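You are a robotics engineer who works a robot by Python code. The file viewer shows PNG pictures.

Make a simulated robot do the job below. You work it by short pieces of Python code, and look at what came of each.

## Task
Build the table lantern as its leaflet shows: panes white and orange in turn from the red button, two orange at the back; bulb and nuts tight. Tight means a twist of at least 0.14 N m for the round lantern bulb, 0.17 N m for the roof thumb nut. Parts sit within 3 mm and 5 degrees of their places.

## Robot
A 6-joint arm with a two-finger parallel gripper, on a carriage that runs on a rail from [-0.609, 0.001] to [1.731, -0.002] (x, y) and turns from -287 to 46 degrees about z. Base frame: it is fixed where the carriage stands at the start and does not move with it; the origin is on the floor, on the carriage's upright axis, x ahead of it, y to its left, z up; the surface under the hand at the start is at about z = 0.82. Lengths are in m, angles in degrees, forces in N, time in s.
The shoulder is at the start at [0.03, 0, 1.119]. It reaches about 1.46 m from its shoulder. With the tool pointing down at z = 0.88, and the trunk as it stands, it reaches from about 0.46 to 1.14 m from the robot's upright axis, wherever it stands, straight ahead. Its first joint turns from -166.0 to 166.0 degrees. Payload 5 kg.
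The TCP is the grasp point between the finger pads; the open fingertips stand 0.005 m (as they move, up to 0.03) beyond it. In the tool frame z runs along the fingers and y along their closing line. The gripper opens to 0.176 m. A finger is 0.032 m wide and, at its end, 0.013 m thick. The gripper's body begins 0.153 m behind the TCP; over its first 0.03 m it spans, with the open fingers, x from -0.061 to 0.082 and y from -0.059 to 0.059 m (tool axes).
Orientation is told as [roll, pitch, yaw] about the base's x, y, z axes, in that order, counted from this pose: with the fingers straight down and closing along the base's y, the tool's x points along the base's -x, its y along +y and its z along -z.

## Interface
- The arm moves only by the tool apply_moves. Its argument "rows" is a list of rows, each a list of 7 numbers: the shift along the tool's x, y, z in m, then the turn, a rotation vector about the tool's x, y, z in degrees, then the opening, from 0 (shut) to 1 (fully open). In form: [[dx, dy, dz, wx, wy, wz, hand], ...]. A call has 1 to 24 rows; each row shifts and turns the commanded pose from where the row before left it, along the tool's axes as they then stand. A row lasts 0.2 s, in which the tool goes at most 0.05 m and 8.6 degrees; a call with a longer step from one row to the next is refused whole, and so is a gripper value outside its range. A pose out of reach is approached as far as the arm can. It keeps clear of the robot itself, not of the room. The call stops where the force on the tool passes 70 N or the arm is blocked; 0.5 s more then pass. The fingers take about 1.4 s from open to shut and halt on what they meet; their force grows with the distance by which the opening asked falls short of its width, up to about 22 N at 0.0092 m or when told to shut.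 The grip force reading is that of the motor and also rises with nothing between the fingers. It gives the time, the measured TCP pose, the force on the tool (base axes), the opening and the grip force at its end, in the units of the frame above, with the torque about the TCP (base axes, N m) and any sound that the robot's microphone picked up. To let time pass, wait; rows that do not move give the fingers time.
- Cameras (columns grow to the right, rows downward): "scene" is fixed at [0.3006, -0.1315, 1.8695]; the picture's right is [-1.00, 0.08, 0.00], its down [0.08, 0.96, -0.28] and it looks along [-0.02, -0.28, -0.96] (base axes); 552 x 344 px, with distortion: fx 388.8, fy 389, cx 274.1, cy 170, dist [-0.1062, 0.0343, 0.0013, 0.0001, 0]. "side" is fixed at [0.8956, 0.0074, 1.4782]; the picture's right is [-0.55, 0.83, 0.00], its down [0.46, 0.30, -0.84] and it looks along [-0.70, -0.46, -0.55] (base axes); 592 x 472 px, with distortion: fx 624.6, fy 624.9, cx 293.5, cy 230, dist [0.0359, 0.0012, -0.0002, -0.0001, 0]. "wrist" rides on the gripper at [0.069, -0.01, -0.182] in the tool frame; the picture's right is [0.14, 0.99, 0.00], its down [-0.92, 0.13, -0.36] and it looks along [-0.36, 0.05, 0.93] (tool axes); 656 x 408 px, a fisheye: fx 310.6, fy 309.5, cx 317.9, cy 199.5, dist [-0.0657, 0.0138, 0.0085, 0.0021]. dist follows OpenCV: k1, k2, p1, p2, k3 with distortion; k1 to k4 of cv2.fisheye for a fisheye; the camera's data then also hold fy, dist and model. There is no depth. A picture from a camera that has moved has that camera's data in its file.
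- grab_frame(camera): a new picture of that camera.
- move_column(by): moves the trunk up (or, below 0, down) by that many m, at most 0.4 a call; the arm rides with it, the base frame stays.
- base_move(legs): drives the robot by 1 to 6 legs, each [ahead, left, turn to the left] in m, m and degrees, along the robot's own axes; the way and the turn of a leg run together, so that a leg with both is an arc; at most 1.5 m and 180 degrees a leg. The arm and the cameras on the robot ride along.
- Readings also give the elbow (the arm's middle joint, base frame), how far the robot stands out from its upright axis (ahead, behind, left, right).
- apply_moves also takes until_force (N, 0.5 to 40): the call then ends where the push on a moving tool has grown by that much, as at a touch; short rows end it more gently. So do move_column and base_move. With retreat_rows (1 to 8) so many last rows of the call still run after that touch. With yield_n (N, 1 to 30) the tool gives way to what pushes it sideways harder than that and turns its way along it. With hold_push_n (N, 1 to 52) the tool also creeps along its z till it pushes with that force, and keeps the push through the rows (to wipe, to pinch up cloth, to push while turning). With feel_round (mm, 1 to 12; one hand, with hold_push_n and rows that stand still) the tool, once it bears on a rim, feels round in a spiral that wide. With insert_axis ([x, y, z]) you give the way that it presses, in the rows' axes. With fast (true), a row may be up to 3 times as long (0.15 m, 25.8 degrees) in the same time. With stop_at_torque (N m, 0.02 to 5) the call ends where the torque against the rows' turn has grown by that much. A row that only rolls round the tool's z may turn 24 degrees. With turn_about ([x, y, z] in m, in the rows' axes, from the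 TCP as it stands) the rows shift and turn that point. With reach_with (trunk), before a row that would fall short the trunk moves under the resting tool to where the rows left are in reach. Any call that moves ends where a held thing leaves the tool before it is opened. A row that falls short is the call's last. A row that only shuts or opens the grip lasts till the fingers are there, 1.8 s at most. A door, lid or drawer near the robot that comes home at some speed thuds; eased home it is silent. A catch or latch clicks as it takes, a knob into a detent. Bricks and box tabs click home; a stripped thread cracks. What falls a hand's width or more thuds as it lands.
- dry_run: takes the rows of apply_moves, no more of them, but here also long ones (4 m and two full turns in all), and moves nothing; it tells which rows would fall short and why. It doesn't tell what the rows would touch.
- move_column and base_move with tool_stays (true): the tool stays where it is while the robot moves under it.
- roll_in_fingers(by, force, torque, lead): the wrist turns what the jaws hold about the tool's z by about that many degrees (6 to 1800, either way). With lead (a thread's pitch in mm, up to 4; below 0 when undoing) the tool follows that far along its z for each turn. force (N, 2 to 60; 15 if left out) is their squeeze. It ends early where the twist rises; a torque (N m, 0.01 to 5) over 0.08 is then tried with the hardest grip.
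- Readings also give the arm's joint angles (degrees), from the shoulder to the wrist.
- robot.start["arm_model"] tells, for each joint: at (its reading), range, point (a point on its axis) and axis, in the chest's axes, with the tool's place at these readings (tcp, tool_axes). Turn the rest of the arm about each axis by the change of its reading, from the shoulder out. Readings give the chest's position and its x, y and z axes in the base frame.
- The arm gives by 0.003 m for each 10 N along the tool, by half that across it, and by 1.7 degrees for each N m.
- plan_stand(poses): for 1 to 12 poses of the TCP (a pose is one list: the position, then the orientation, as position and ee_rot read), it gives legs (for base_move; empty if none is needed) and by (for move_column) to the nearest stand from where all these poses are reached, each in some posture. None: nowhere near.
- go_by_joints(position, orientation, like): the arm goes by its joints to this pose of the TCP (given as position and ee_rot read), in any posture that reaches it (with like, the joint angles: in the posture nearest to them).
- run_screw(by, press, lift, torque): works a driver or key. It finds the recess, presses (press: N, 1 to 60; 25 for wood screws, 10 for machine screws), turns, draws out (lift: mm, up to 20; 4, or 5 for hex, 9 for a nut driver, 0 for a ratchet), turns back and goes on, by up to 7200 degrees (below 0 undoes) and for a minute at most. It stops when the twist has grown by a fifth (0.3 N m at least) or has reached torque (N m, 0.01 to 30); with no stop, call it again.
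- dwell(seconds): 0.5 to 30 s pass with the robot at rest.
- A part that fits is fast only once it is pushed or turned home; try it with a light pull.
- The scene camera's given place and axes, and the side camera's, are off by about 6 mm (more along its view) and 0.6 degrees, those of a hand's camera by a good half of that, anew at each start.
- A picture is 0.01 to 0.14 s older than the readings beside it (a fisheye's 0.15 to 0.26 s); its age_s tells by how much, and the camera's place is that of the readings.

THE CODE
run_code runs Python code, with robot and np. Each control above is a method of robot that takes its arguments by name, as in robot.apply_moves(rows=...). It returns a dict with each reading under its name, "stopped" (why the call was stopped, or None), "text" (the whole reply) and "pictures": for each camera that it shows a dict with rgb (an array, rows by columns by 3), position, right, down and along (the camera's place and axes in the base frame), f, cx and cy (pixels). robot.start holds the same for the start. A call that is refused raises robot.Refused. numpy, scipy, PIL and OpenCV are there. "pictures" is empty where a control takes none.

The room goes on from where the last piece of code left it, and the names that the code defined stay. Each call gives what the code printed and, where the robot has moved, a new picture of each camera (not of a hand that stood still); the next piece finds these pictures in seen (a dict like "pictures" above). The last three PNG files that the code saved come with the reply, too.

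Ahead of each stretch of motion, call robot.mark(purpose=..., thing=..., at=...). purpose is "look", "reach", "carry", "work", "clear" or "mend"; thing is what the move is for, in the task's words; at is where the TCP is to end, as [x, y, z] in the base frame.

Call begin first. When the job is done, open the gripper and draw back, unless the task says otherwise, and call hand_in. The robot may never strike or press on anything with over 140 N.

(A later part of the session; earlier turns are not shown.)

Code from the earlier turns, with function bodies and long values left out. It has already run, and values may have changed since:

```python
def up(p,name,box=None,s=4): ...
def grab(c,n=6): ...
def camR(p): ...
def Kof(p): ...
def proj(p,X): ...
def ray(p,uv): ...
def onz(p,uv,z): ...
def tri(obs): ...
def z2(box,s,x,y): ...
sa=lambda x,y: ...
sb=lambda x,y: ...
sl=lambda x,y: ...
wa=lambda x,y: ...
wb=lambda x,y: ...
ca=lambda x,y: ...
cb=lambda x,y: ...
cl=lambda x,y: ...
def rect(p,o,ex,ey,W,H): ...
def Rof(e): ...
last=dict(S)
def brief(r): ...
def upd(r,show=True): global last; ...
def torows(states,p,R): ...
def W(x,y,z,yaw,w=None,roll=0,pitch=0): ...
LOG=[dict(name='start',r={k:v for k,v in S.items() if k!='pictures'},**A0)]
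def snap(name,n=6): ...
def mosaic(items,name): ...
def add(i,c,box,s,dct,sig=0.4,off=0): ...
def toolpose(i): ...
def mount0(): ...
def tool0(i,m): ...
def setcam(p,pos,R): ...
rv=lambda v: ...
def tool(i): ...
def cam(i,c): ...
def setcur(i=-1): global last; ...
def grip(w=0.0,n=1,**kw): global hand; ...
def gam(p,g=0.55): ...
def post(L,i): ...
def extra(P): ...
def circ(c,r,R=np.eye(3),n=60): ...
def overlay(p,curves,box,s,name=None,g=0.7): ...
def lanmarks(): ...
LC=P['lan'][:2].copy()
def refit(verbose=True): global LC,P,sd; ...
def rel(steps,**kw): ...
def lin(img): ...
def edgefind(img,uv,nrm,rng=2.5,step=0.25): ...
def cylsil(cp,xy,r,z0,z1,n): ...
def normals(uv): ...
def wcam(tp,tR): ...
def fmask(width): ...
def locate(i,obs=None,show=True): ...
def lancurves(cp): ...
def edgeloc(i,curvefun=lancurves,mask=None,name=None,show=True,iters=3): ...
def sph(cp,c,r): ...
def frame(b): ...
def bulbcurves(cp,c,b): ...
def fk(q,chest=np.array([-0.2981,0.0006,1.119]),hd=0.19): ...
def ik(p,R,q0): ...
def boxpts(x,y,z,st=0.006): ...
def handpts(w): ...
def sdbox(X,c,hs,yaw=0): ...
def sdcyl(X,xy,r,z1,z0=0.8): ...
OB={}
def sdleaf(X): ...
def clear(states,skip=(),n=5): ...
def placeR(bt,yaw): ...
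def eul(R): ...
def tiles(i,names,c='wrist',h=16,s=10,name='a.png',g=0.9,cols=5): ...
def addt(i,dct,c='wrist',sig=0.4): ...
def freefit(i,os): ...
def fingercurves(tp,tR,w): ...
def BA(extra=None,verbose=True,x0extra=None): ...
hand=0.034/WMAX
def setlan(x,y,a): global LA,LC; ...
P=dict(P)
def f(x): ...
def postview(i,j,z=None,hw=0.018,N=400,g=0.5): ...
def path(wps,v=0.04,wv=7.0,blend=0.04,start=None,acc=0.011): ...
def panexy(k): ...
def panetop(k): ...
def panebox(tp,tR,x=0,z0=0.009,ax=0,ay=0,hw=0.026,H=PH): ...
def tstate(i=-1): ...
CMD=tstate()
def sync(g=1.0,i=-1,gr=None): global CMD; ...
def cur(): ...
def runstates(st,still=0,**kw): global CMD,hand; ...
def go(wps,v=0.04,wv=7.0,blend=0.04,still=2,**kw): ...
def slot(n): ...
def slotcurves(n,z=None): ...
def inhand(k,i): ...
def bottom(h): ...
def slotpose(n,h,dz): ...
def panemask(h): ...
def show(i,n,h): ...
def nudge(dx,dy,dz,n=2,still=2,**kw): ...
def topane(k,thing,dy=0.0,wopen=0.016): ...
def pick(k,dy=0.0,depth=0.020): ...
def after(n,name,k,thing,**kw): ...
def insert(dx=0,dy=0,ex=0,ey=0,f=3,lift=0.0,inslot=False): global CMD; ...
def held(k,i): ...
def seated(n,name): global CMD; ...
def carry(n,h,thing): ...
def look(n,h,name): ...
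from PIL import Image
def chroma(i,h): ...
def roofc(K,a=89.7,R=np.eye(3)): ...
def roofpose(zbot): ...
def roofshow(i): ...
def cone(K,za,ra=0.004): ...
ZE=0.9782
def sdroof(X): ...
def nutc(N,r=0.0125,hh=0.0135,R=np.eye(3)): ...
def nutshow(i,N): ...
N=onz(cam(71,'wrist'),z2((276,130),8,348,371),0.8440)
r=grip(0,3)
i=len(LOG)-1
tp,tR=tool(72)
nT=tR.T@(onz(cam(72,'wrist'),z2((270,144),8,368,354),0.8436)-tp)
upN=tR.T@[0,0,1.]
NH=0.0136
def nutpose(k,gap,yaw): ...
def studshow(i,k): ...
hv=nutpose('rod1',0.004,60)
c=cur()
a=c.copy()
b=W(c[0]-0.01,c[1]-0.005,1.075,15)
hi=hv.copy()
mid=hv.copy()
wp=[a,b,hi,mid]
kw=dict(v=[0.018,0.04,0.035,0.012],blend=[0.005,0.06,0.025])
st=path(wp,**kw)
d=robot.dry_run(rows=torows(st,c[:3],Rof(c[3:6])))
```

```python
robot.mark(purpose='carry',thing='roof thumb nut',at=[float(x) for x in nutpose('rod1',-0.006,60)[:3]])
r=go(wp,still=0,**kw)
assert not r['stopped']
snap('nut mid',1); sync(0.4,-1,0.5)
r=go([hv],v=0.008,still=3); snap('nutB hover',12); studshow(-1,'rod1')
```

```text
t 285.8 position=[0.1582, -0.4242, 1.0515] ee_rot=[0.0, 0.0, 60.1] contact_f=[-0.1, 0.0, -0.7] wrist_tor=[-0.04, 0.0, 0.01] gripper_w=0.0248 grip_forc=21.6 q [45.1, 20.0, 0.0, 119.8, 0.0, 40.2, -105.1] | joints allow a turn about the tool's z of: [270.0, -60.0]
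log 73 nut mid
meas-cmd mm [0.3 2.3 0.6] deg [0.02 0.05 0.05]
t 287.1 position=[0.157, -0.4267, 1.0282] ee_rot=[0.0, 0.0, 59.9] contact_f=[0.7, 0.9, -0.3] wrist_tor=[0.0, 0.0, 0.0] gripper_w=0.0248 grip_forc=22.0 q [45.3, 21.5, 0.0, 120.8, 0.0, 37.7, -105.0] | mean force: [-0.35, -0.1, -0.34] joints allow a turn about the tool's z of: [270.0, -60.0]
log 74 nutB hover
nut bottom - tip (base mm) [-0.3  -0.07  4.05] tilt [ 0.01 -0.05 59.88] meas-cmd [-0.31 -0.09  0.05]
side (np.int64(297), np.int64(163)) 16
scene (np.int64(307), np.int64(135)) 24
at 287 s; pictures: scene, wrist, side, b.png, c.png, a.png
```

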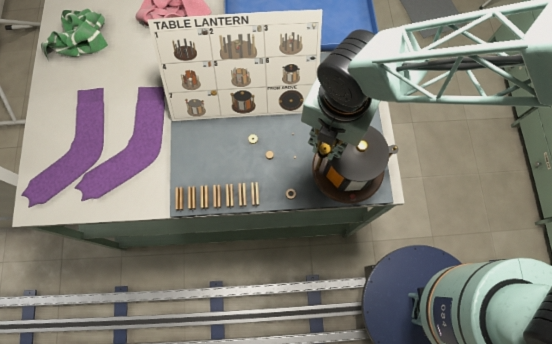

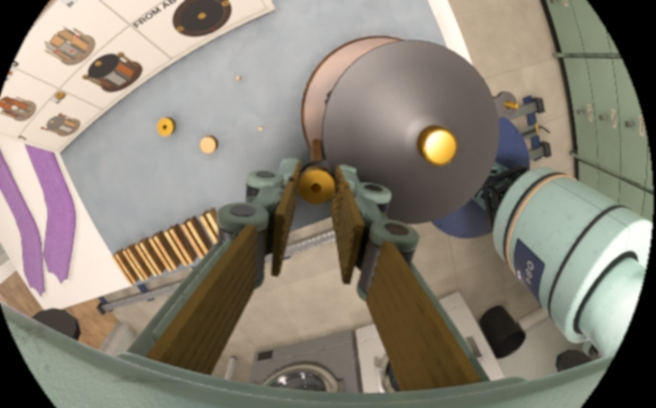

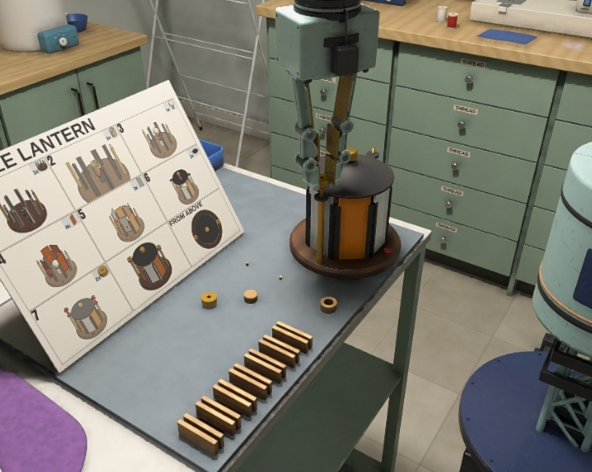

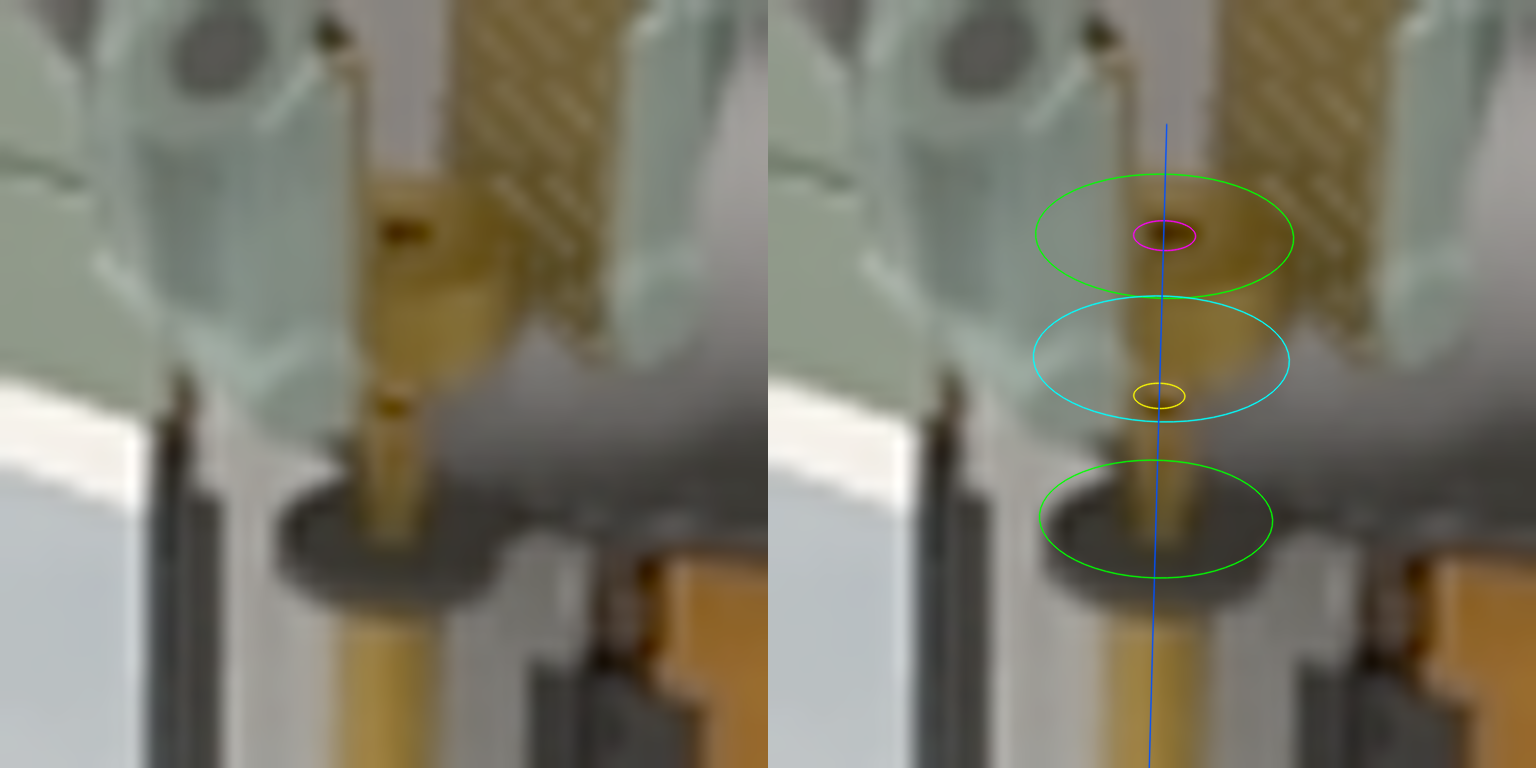

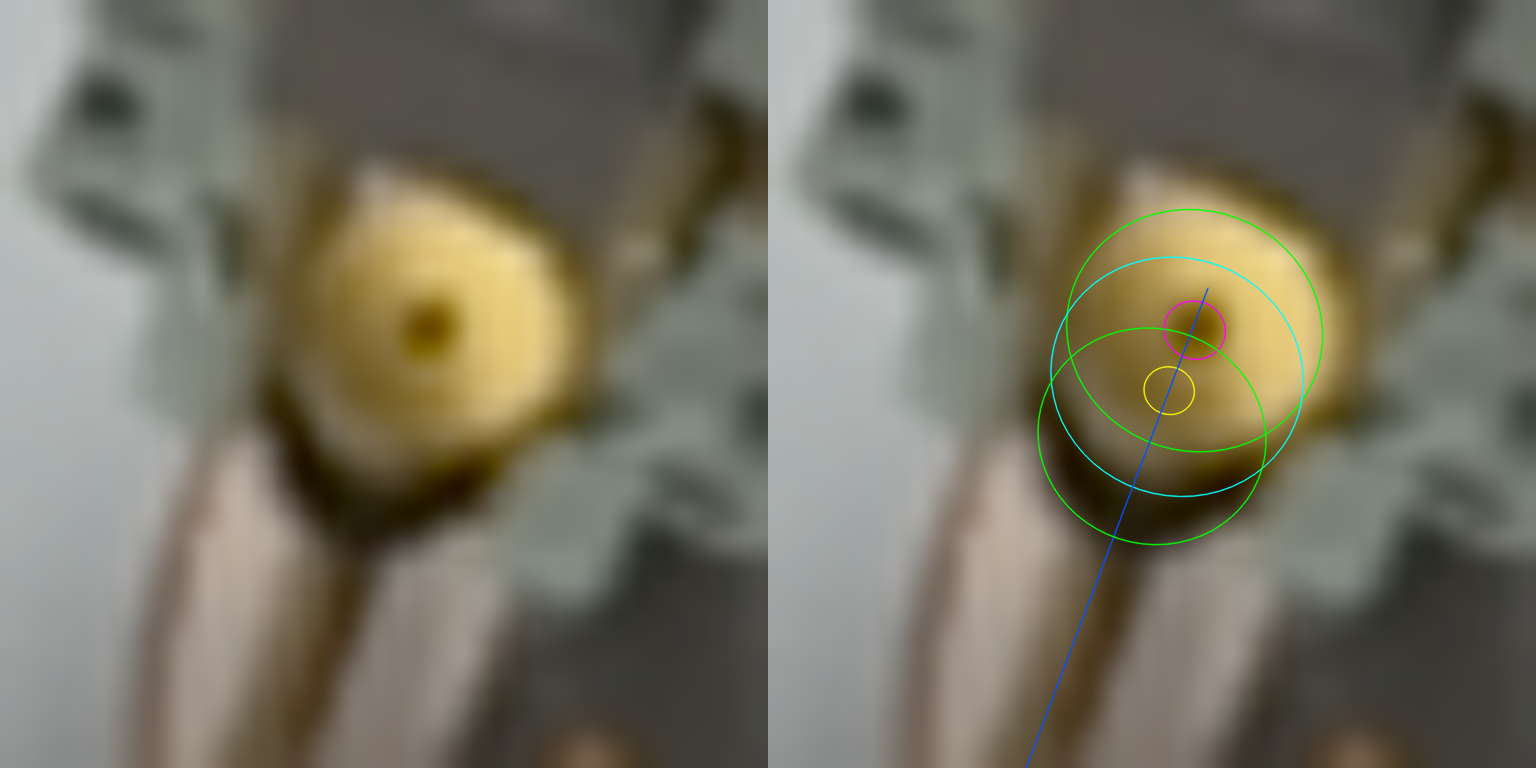

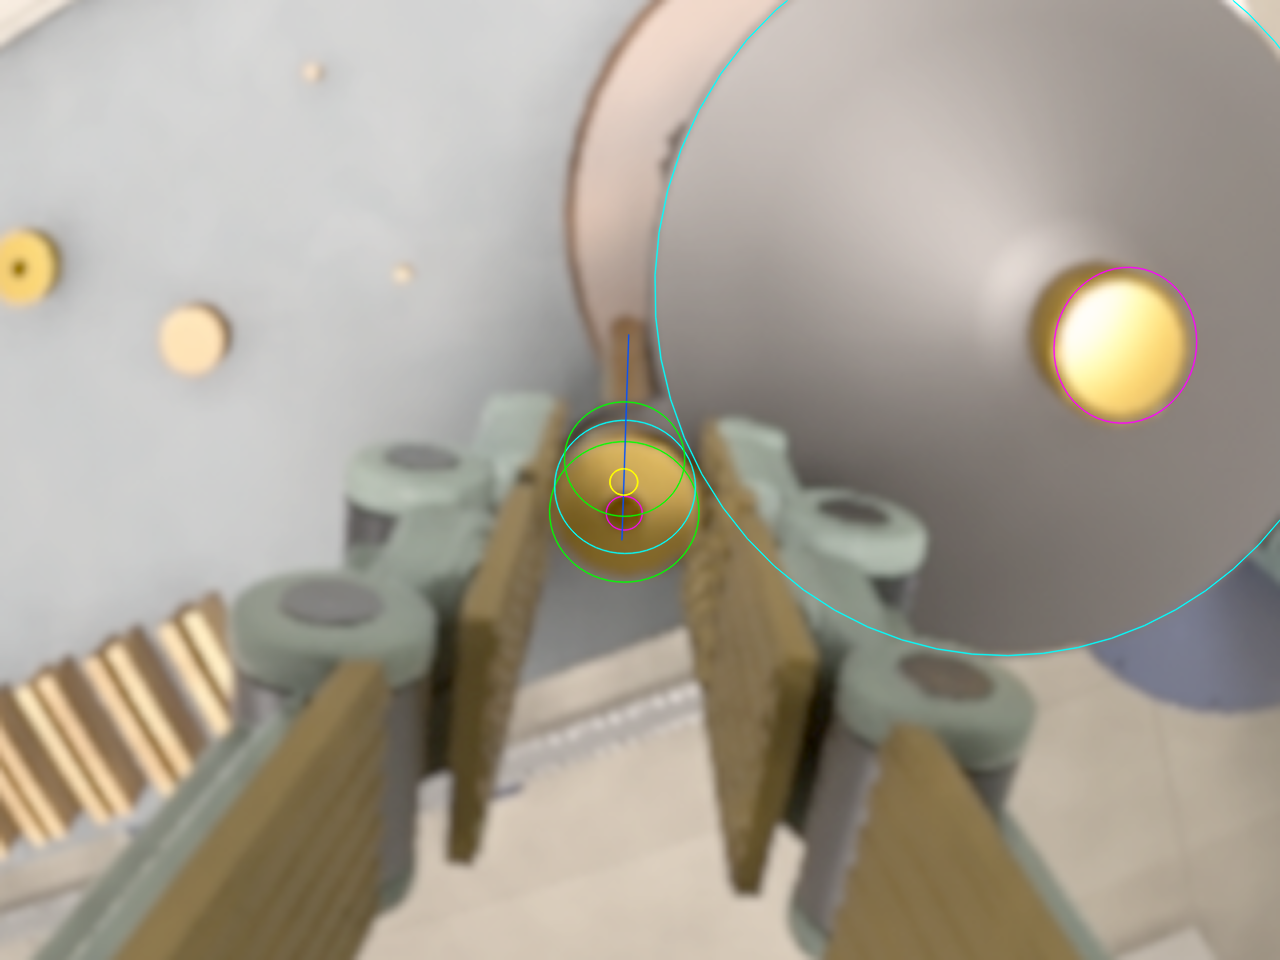

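```python
def nutdown(dx,dy,f=3,steps=None):
    global CMD
    c=cur(); st=[]
    for z in np.cumsum(steps or [0.001,0.001]+[0.0015]*11):
        t=c.copy(); t[:3]+=[dx,dy,-z]; st.append(t)
    z0=last['position'][2]; r=runstates(st,0,until_force=f)
    if r['stopped']: CMD=st[-1].copy(); CMD[2]=c[2]-(z0-r['position'][2])
    return r
r=nutdown(0.0005,-0.0002); snap('nutB down',12); studshow(-1,'rod1')
```

```text
t 288.9 position=[0.1591, -0.426, 1.023] ee_rot=[0.1, 0.0, 59.9] contact_f=[0.2, 0.9, 0.4] wrist_tor=[0.0, 0.01, 0.06] gripper_w=0.0248 grip_forc=21.7 q [45.2, 22.0, 0.0, 120.9, 0.0, 37.2, -104.9] | joints allow a turn about the tool's z of: [270.0, -60.0] stopped in row 7: the force on the tool changed by as much as was asked; the commanded pose now lies on the row's line, as far along as the tool got
log 75 nutB down
nut bottom - tip (base mm) [ 1.5   0.05 -1.6 ] tilt [ 0.11 -0.04 59.97] meas-cmd [ 1.04  0.2  -0.4 ]
side (np.int64(297), np.int64(163)) 16
scene (np.int64(307), np.int64(135)) 24
at 289 s; pictures: scene, wrist, side, b.png, c.png, a.png
```

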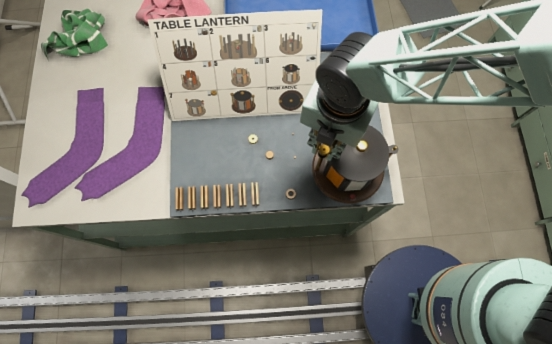

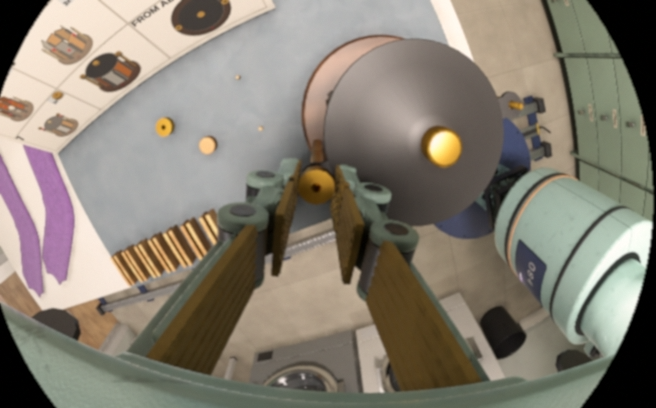

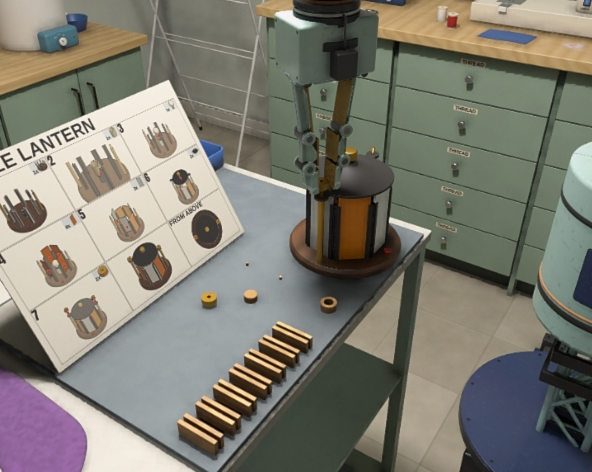

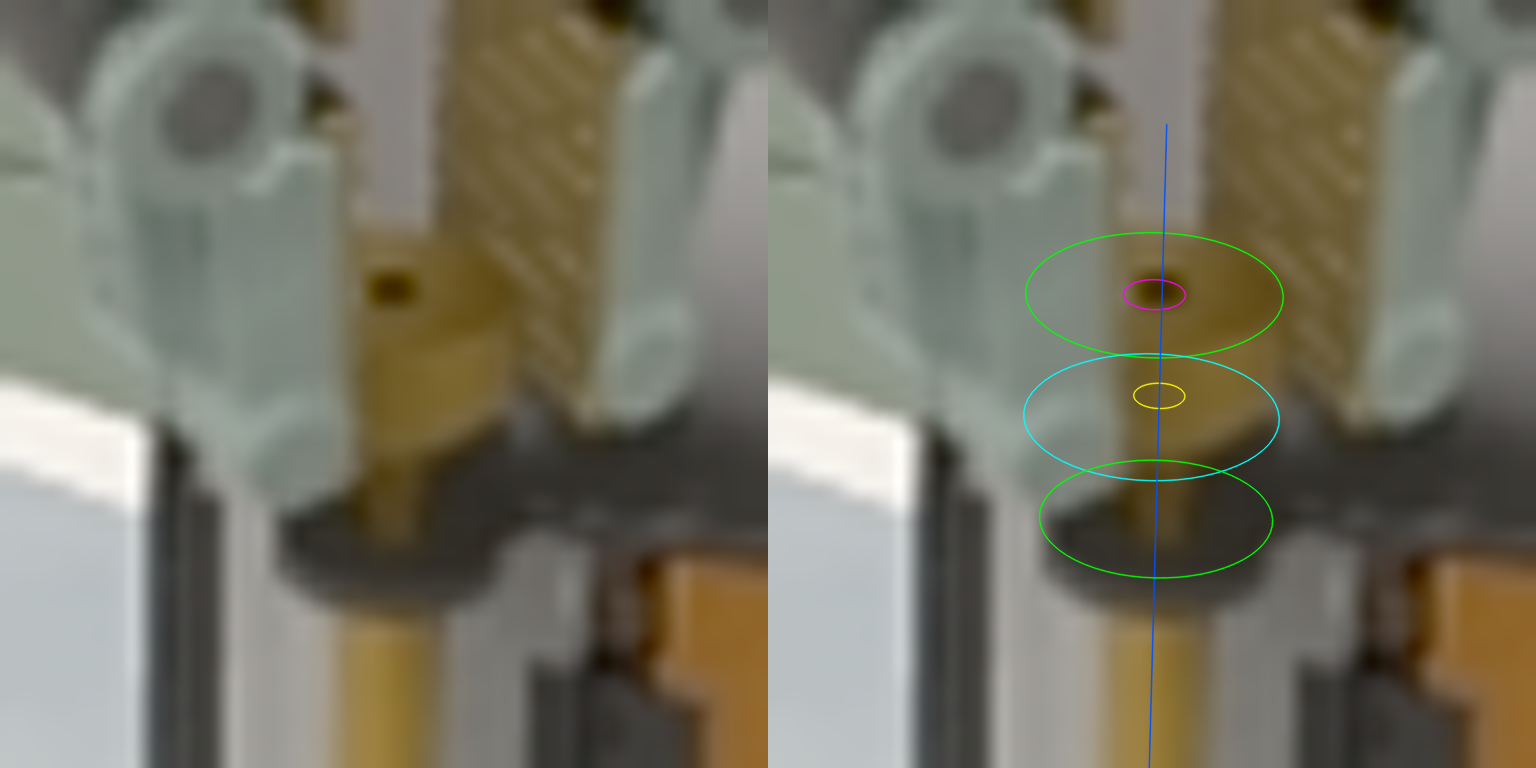

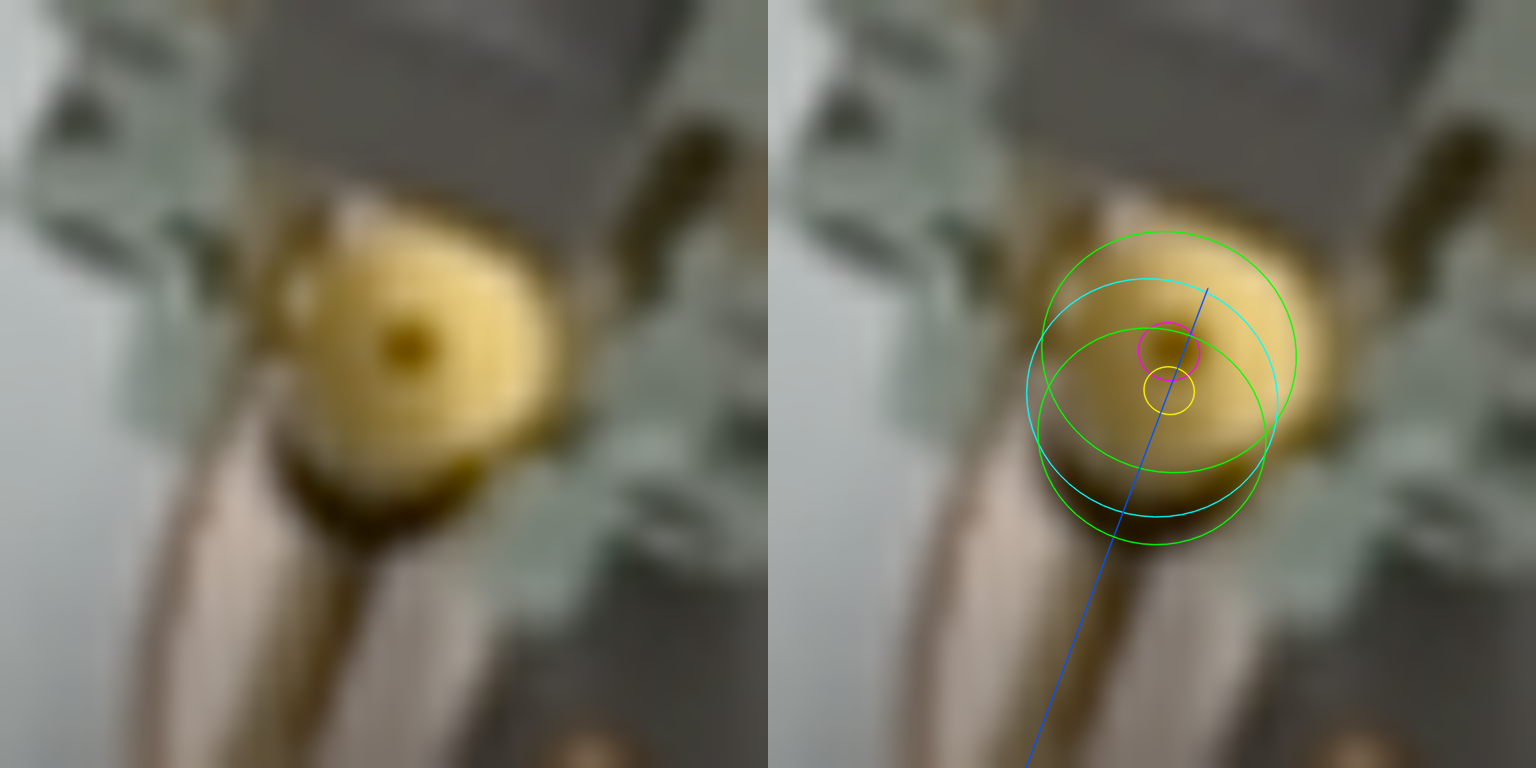

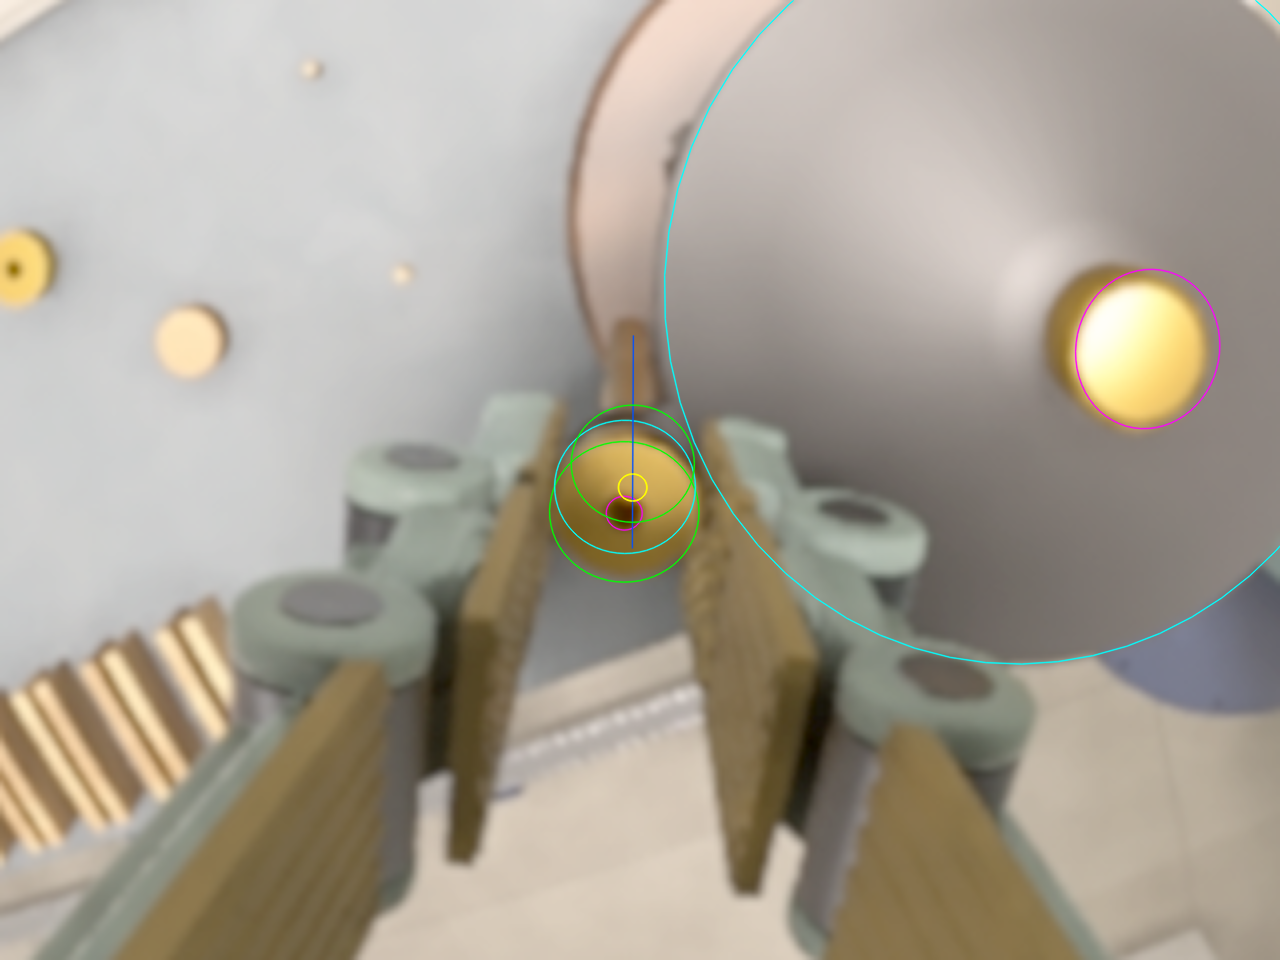

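```python
robot.mark(purpose='work',thing='roof thumb nut',at=[0.1588,-0.4272,1.014])
R=Rof(last['ee_rot']); s=R.T@np.array([-0.0006,-0.0001,0])
rows=[[*map(float,s),0,0,0,0.0],[0,0,0,0,0,0,0.0]]+[[0,0,0,0,0,a,0.0] for a in [5,10,15]+[20]*10+[10]]+[[0,0,0,0,0,0,0.0]]*2
r=upd(robot.apply_moves(rows=rows,hold_push_n=4,stop_at_torque=0.13)); print(r['text']); snap('nutB turn1',12); sync(1.0); studshow(-1,'rod1')
```

```text
t 294.0 position=[0.1576, -0.4268, 1.0132] ee_rot=[-0.1, 0.0, 179.4] contact_f=[-3.7, -0.2, 3.1] wrist_tor=[-0.04, 0.1, 0.03] gripper_w=0.0232 grip_forc=22.1 q [45.3, 22.6, 0.0, 121.4, 0.1, 36.1, 135.3] | mean force: [-2.93, 0.17, 3.12] joints allow a turn about the tool's z of: [30.0, -300.0]
time: 294.0
position: [0.1576, -0.4268, 1.0132]
ee_rot: [-0.1, 0.0, 179.4]
contact_force: [-3.7, -0.2, 3.1]
mean force: [-2.93, 0.17, 3.12]
wrist_torque: [-0.04, 0.1, 0.03]
gripper_width: 0.0232
grip_force: 22.1
joint angles: [45.3, 22.6, 0.0, 121.4, 0.1, 36.1, 135.3]
elbow: [-0.0653, -0.2051, 1.7009]
joints allow a turn about the tool's z of: [30.0, -300.0]
trunk travel left (down, up): [-0.086, 0.264]
robot x, y, heading: [-0.296, -0.0003, -0.0]
stands out: [2.259, 0.542, 0.319, 0.502]
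chest position: [-0.299, 0.0004, 1.1197]
chest axes: [[1.0, 0.0032, 0.0003], [-0.0032, 1.0, -0.0001], [-0.0003, 0.0001, 1.0]]
log 76 nutB turn1
meas-cmd mm [-1.  -0.1 -9.9] deg [  -0.09    0.01 -240.61]
nut bottom - tip (base mm) [ -0.36   0.19 -11.14] tilt [  -0.09    0.01 -180.61] meas-cmd [0. 0. 0.]
side (np.int64(297), np.int64(163)) 16
scene (np.int64(307), np.int64(135)) 24
at 294 s; pictures: scene, wrist, side, b.png, c.png, a.png
```

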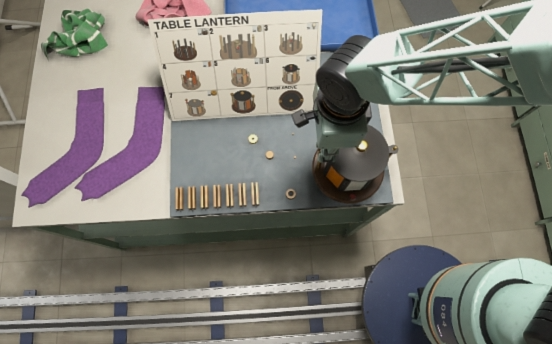

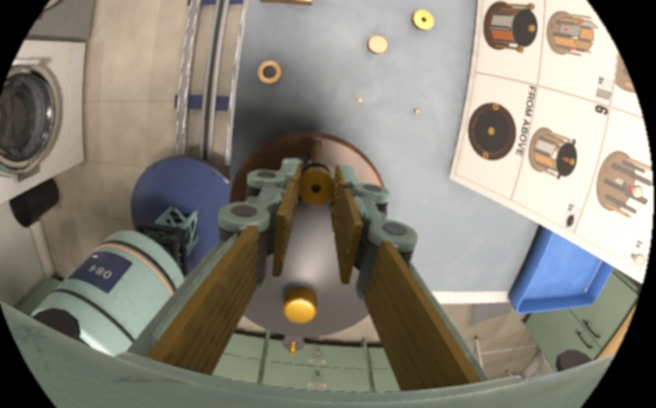

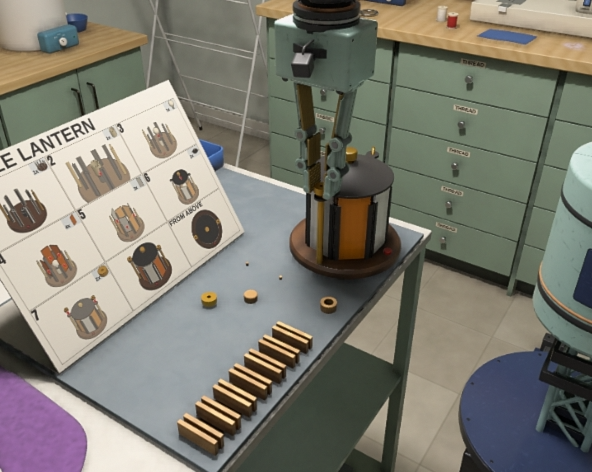

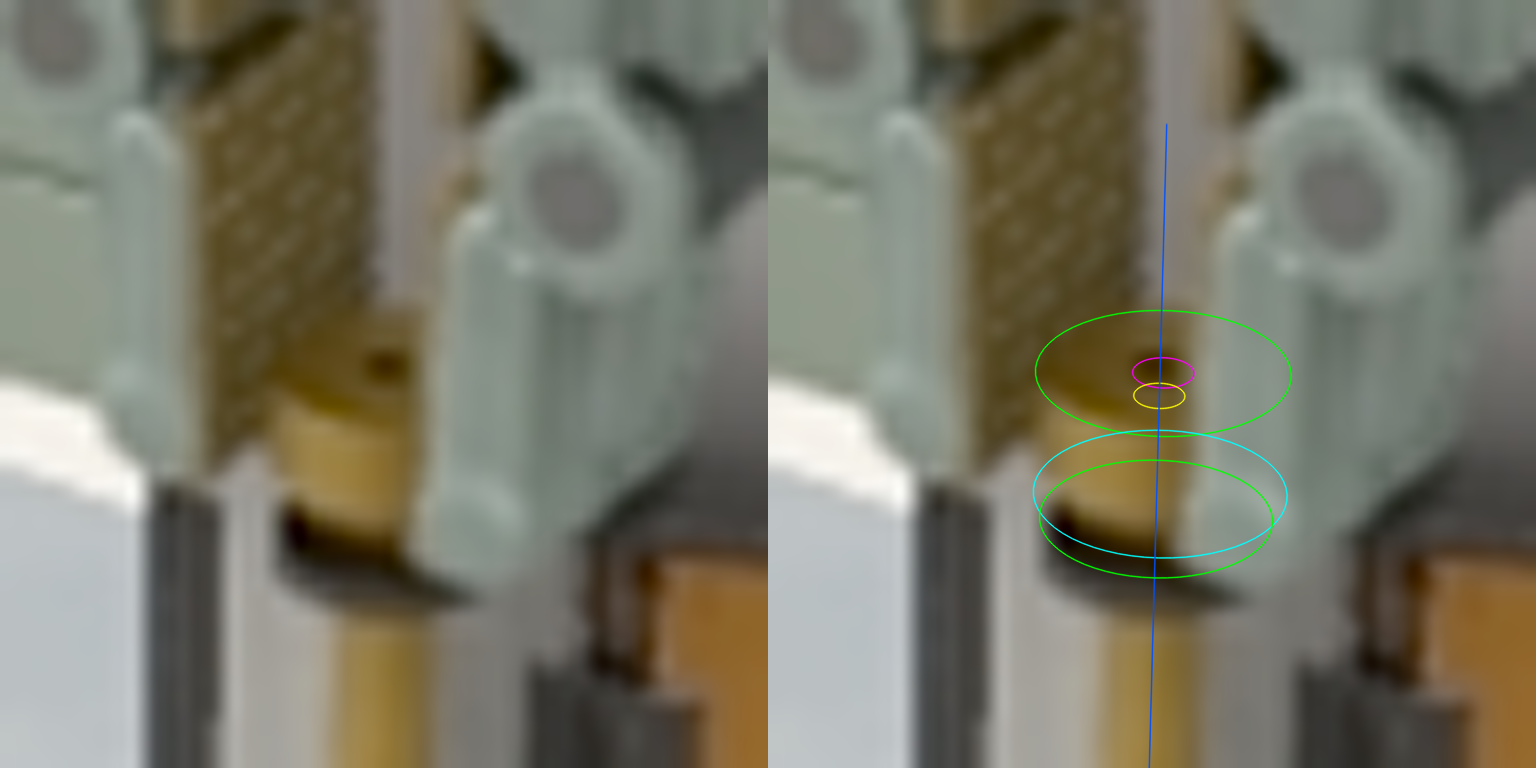

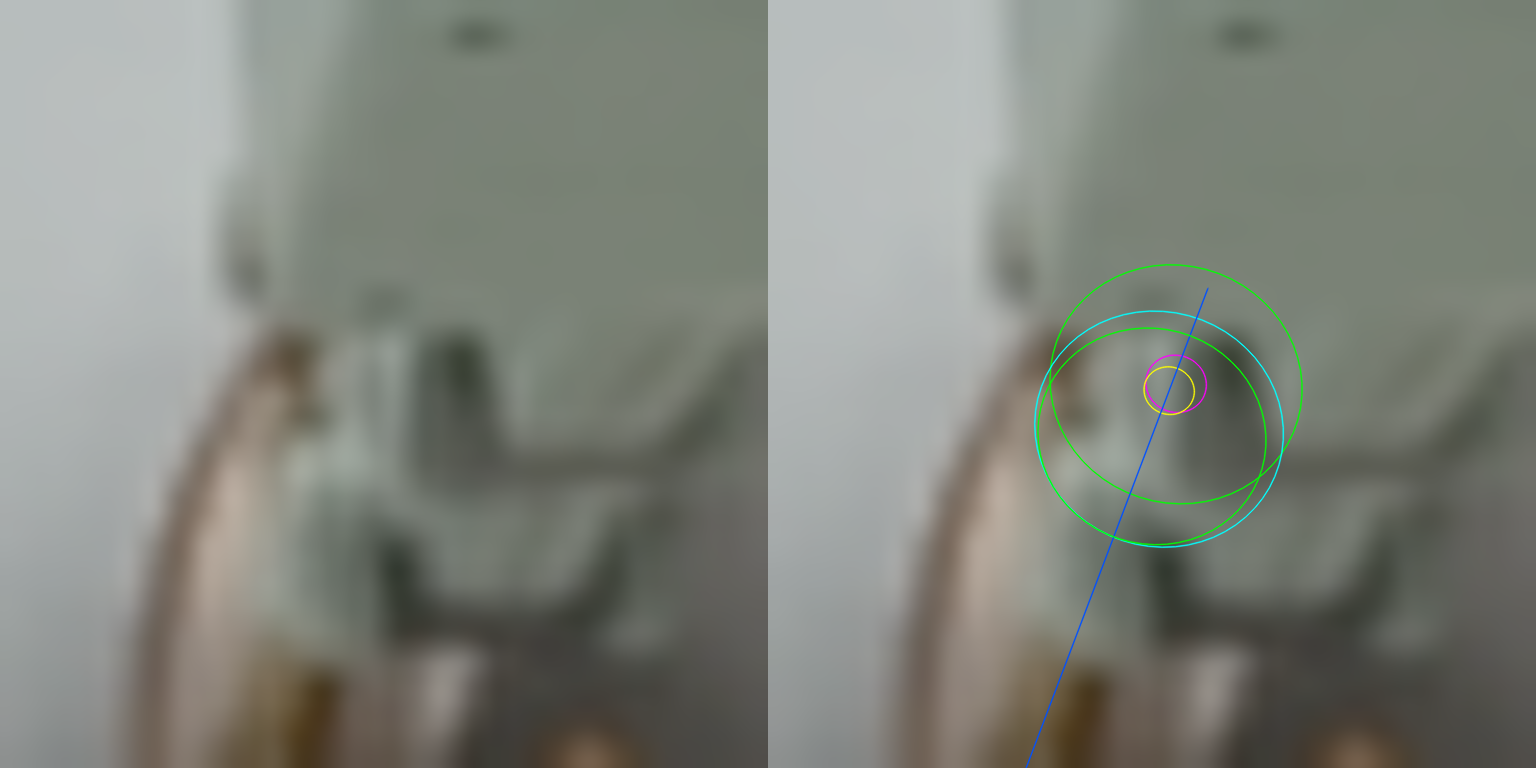

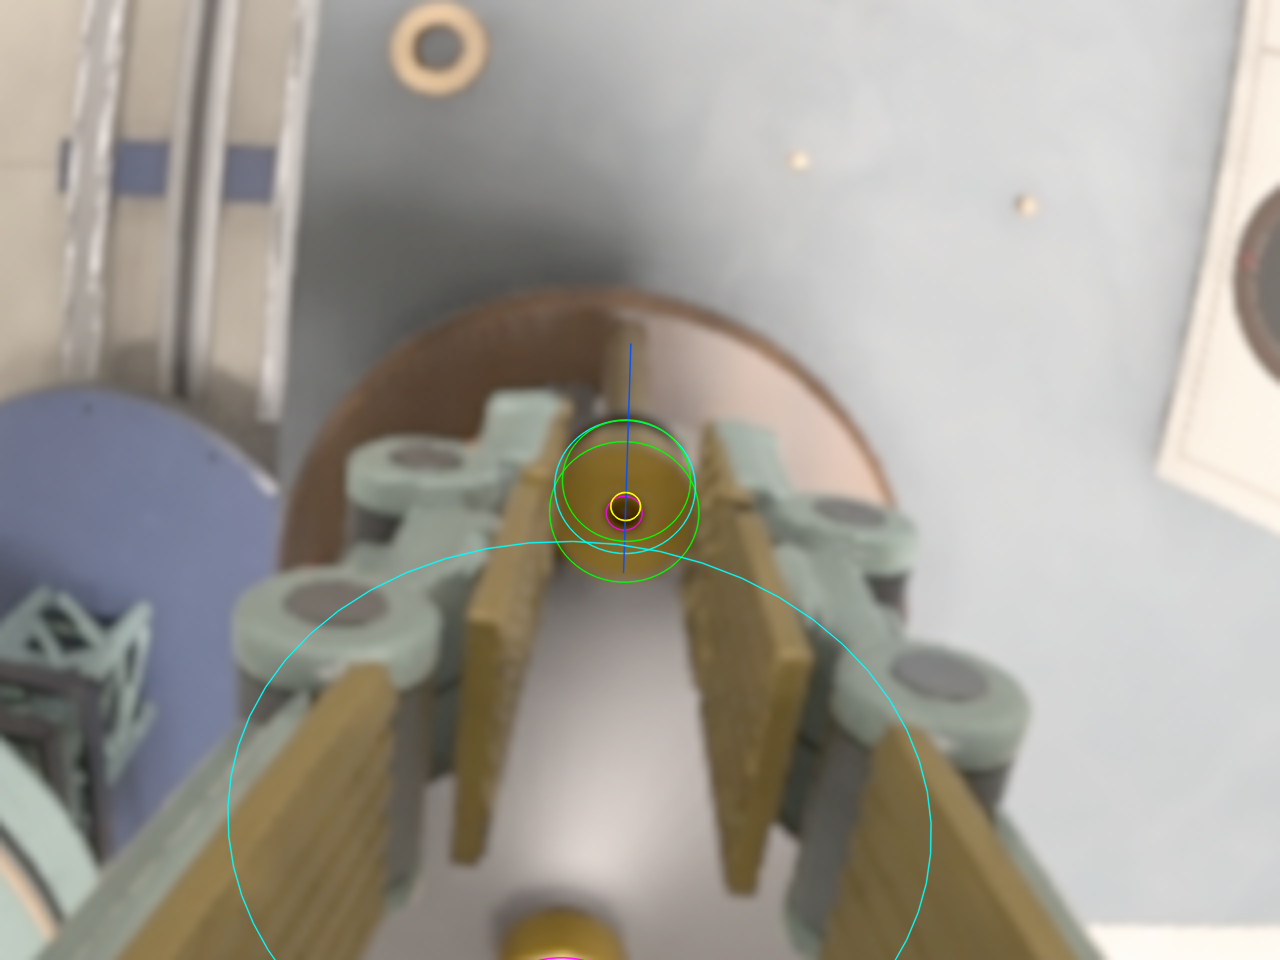

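```python
r=rel([[-0.0002,0,0.001],[-0.0002,0,0.001],[0,0,0],[0,0,0],[0,0,0]]); snap('nutB pull',12); sync(1.0); studshow(-1,'rod1')
```

```text
t 295.1 position=[0.1576, -0.4268, 1.0132] ee_rot=[-0.1, -0.1, 179.5] contact_f=[-2.8, 0.2, 1.1] wrist_tor=[-0.04, 0.03, 0.03] gripper_w=0.0232 grip_forc=21.5 q [45.3, 22.6, 0.0, 121.3, 0.0, 36.1, 135.4] | mean force: [-2.58, 0.08, 0.85] joints allow a turn about the tool's z of: [30.0, -300.0]
log 77 nutB pull
meas-cmd mm [ 0. -0.  0.] deg [ 0.   -0.08  0.04]
nut bottom - tip (base mm) [ -0.39   0.16 -11.14] tilt [  -0.09   -0.08 -180.57] meas-cmd [0. 0. 0.]
side (np.int64(297), np.int64(163)) 16
scene (np.int64(307), np.int64(135)) 24
at 295 s; pictures: scene, wrist, side, b.png, c.png, a.png
```

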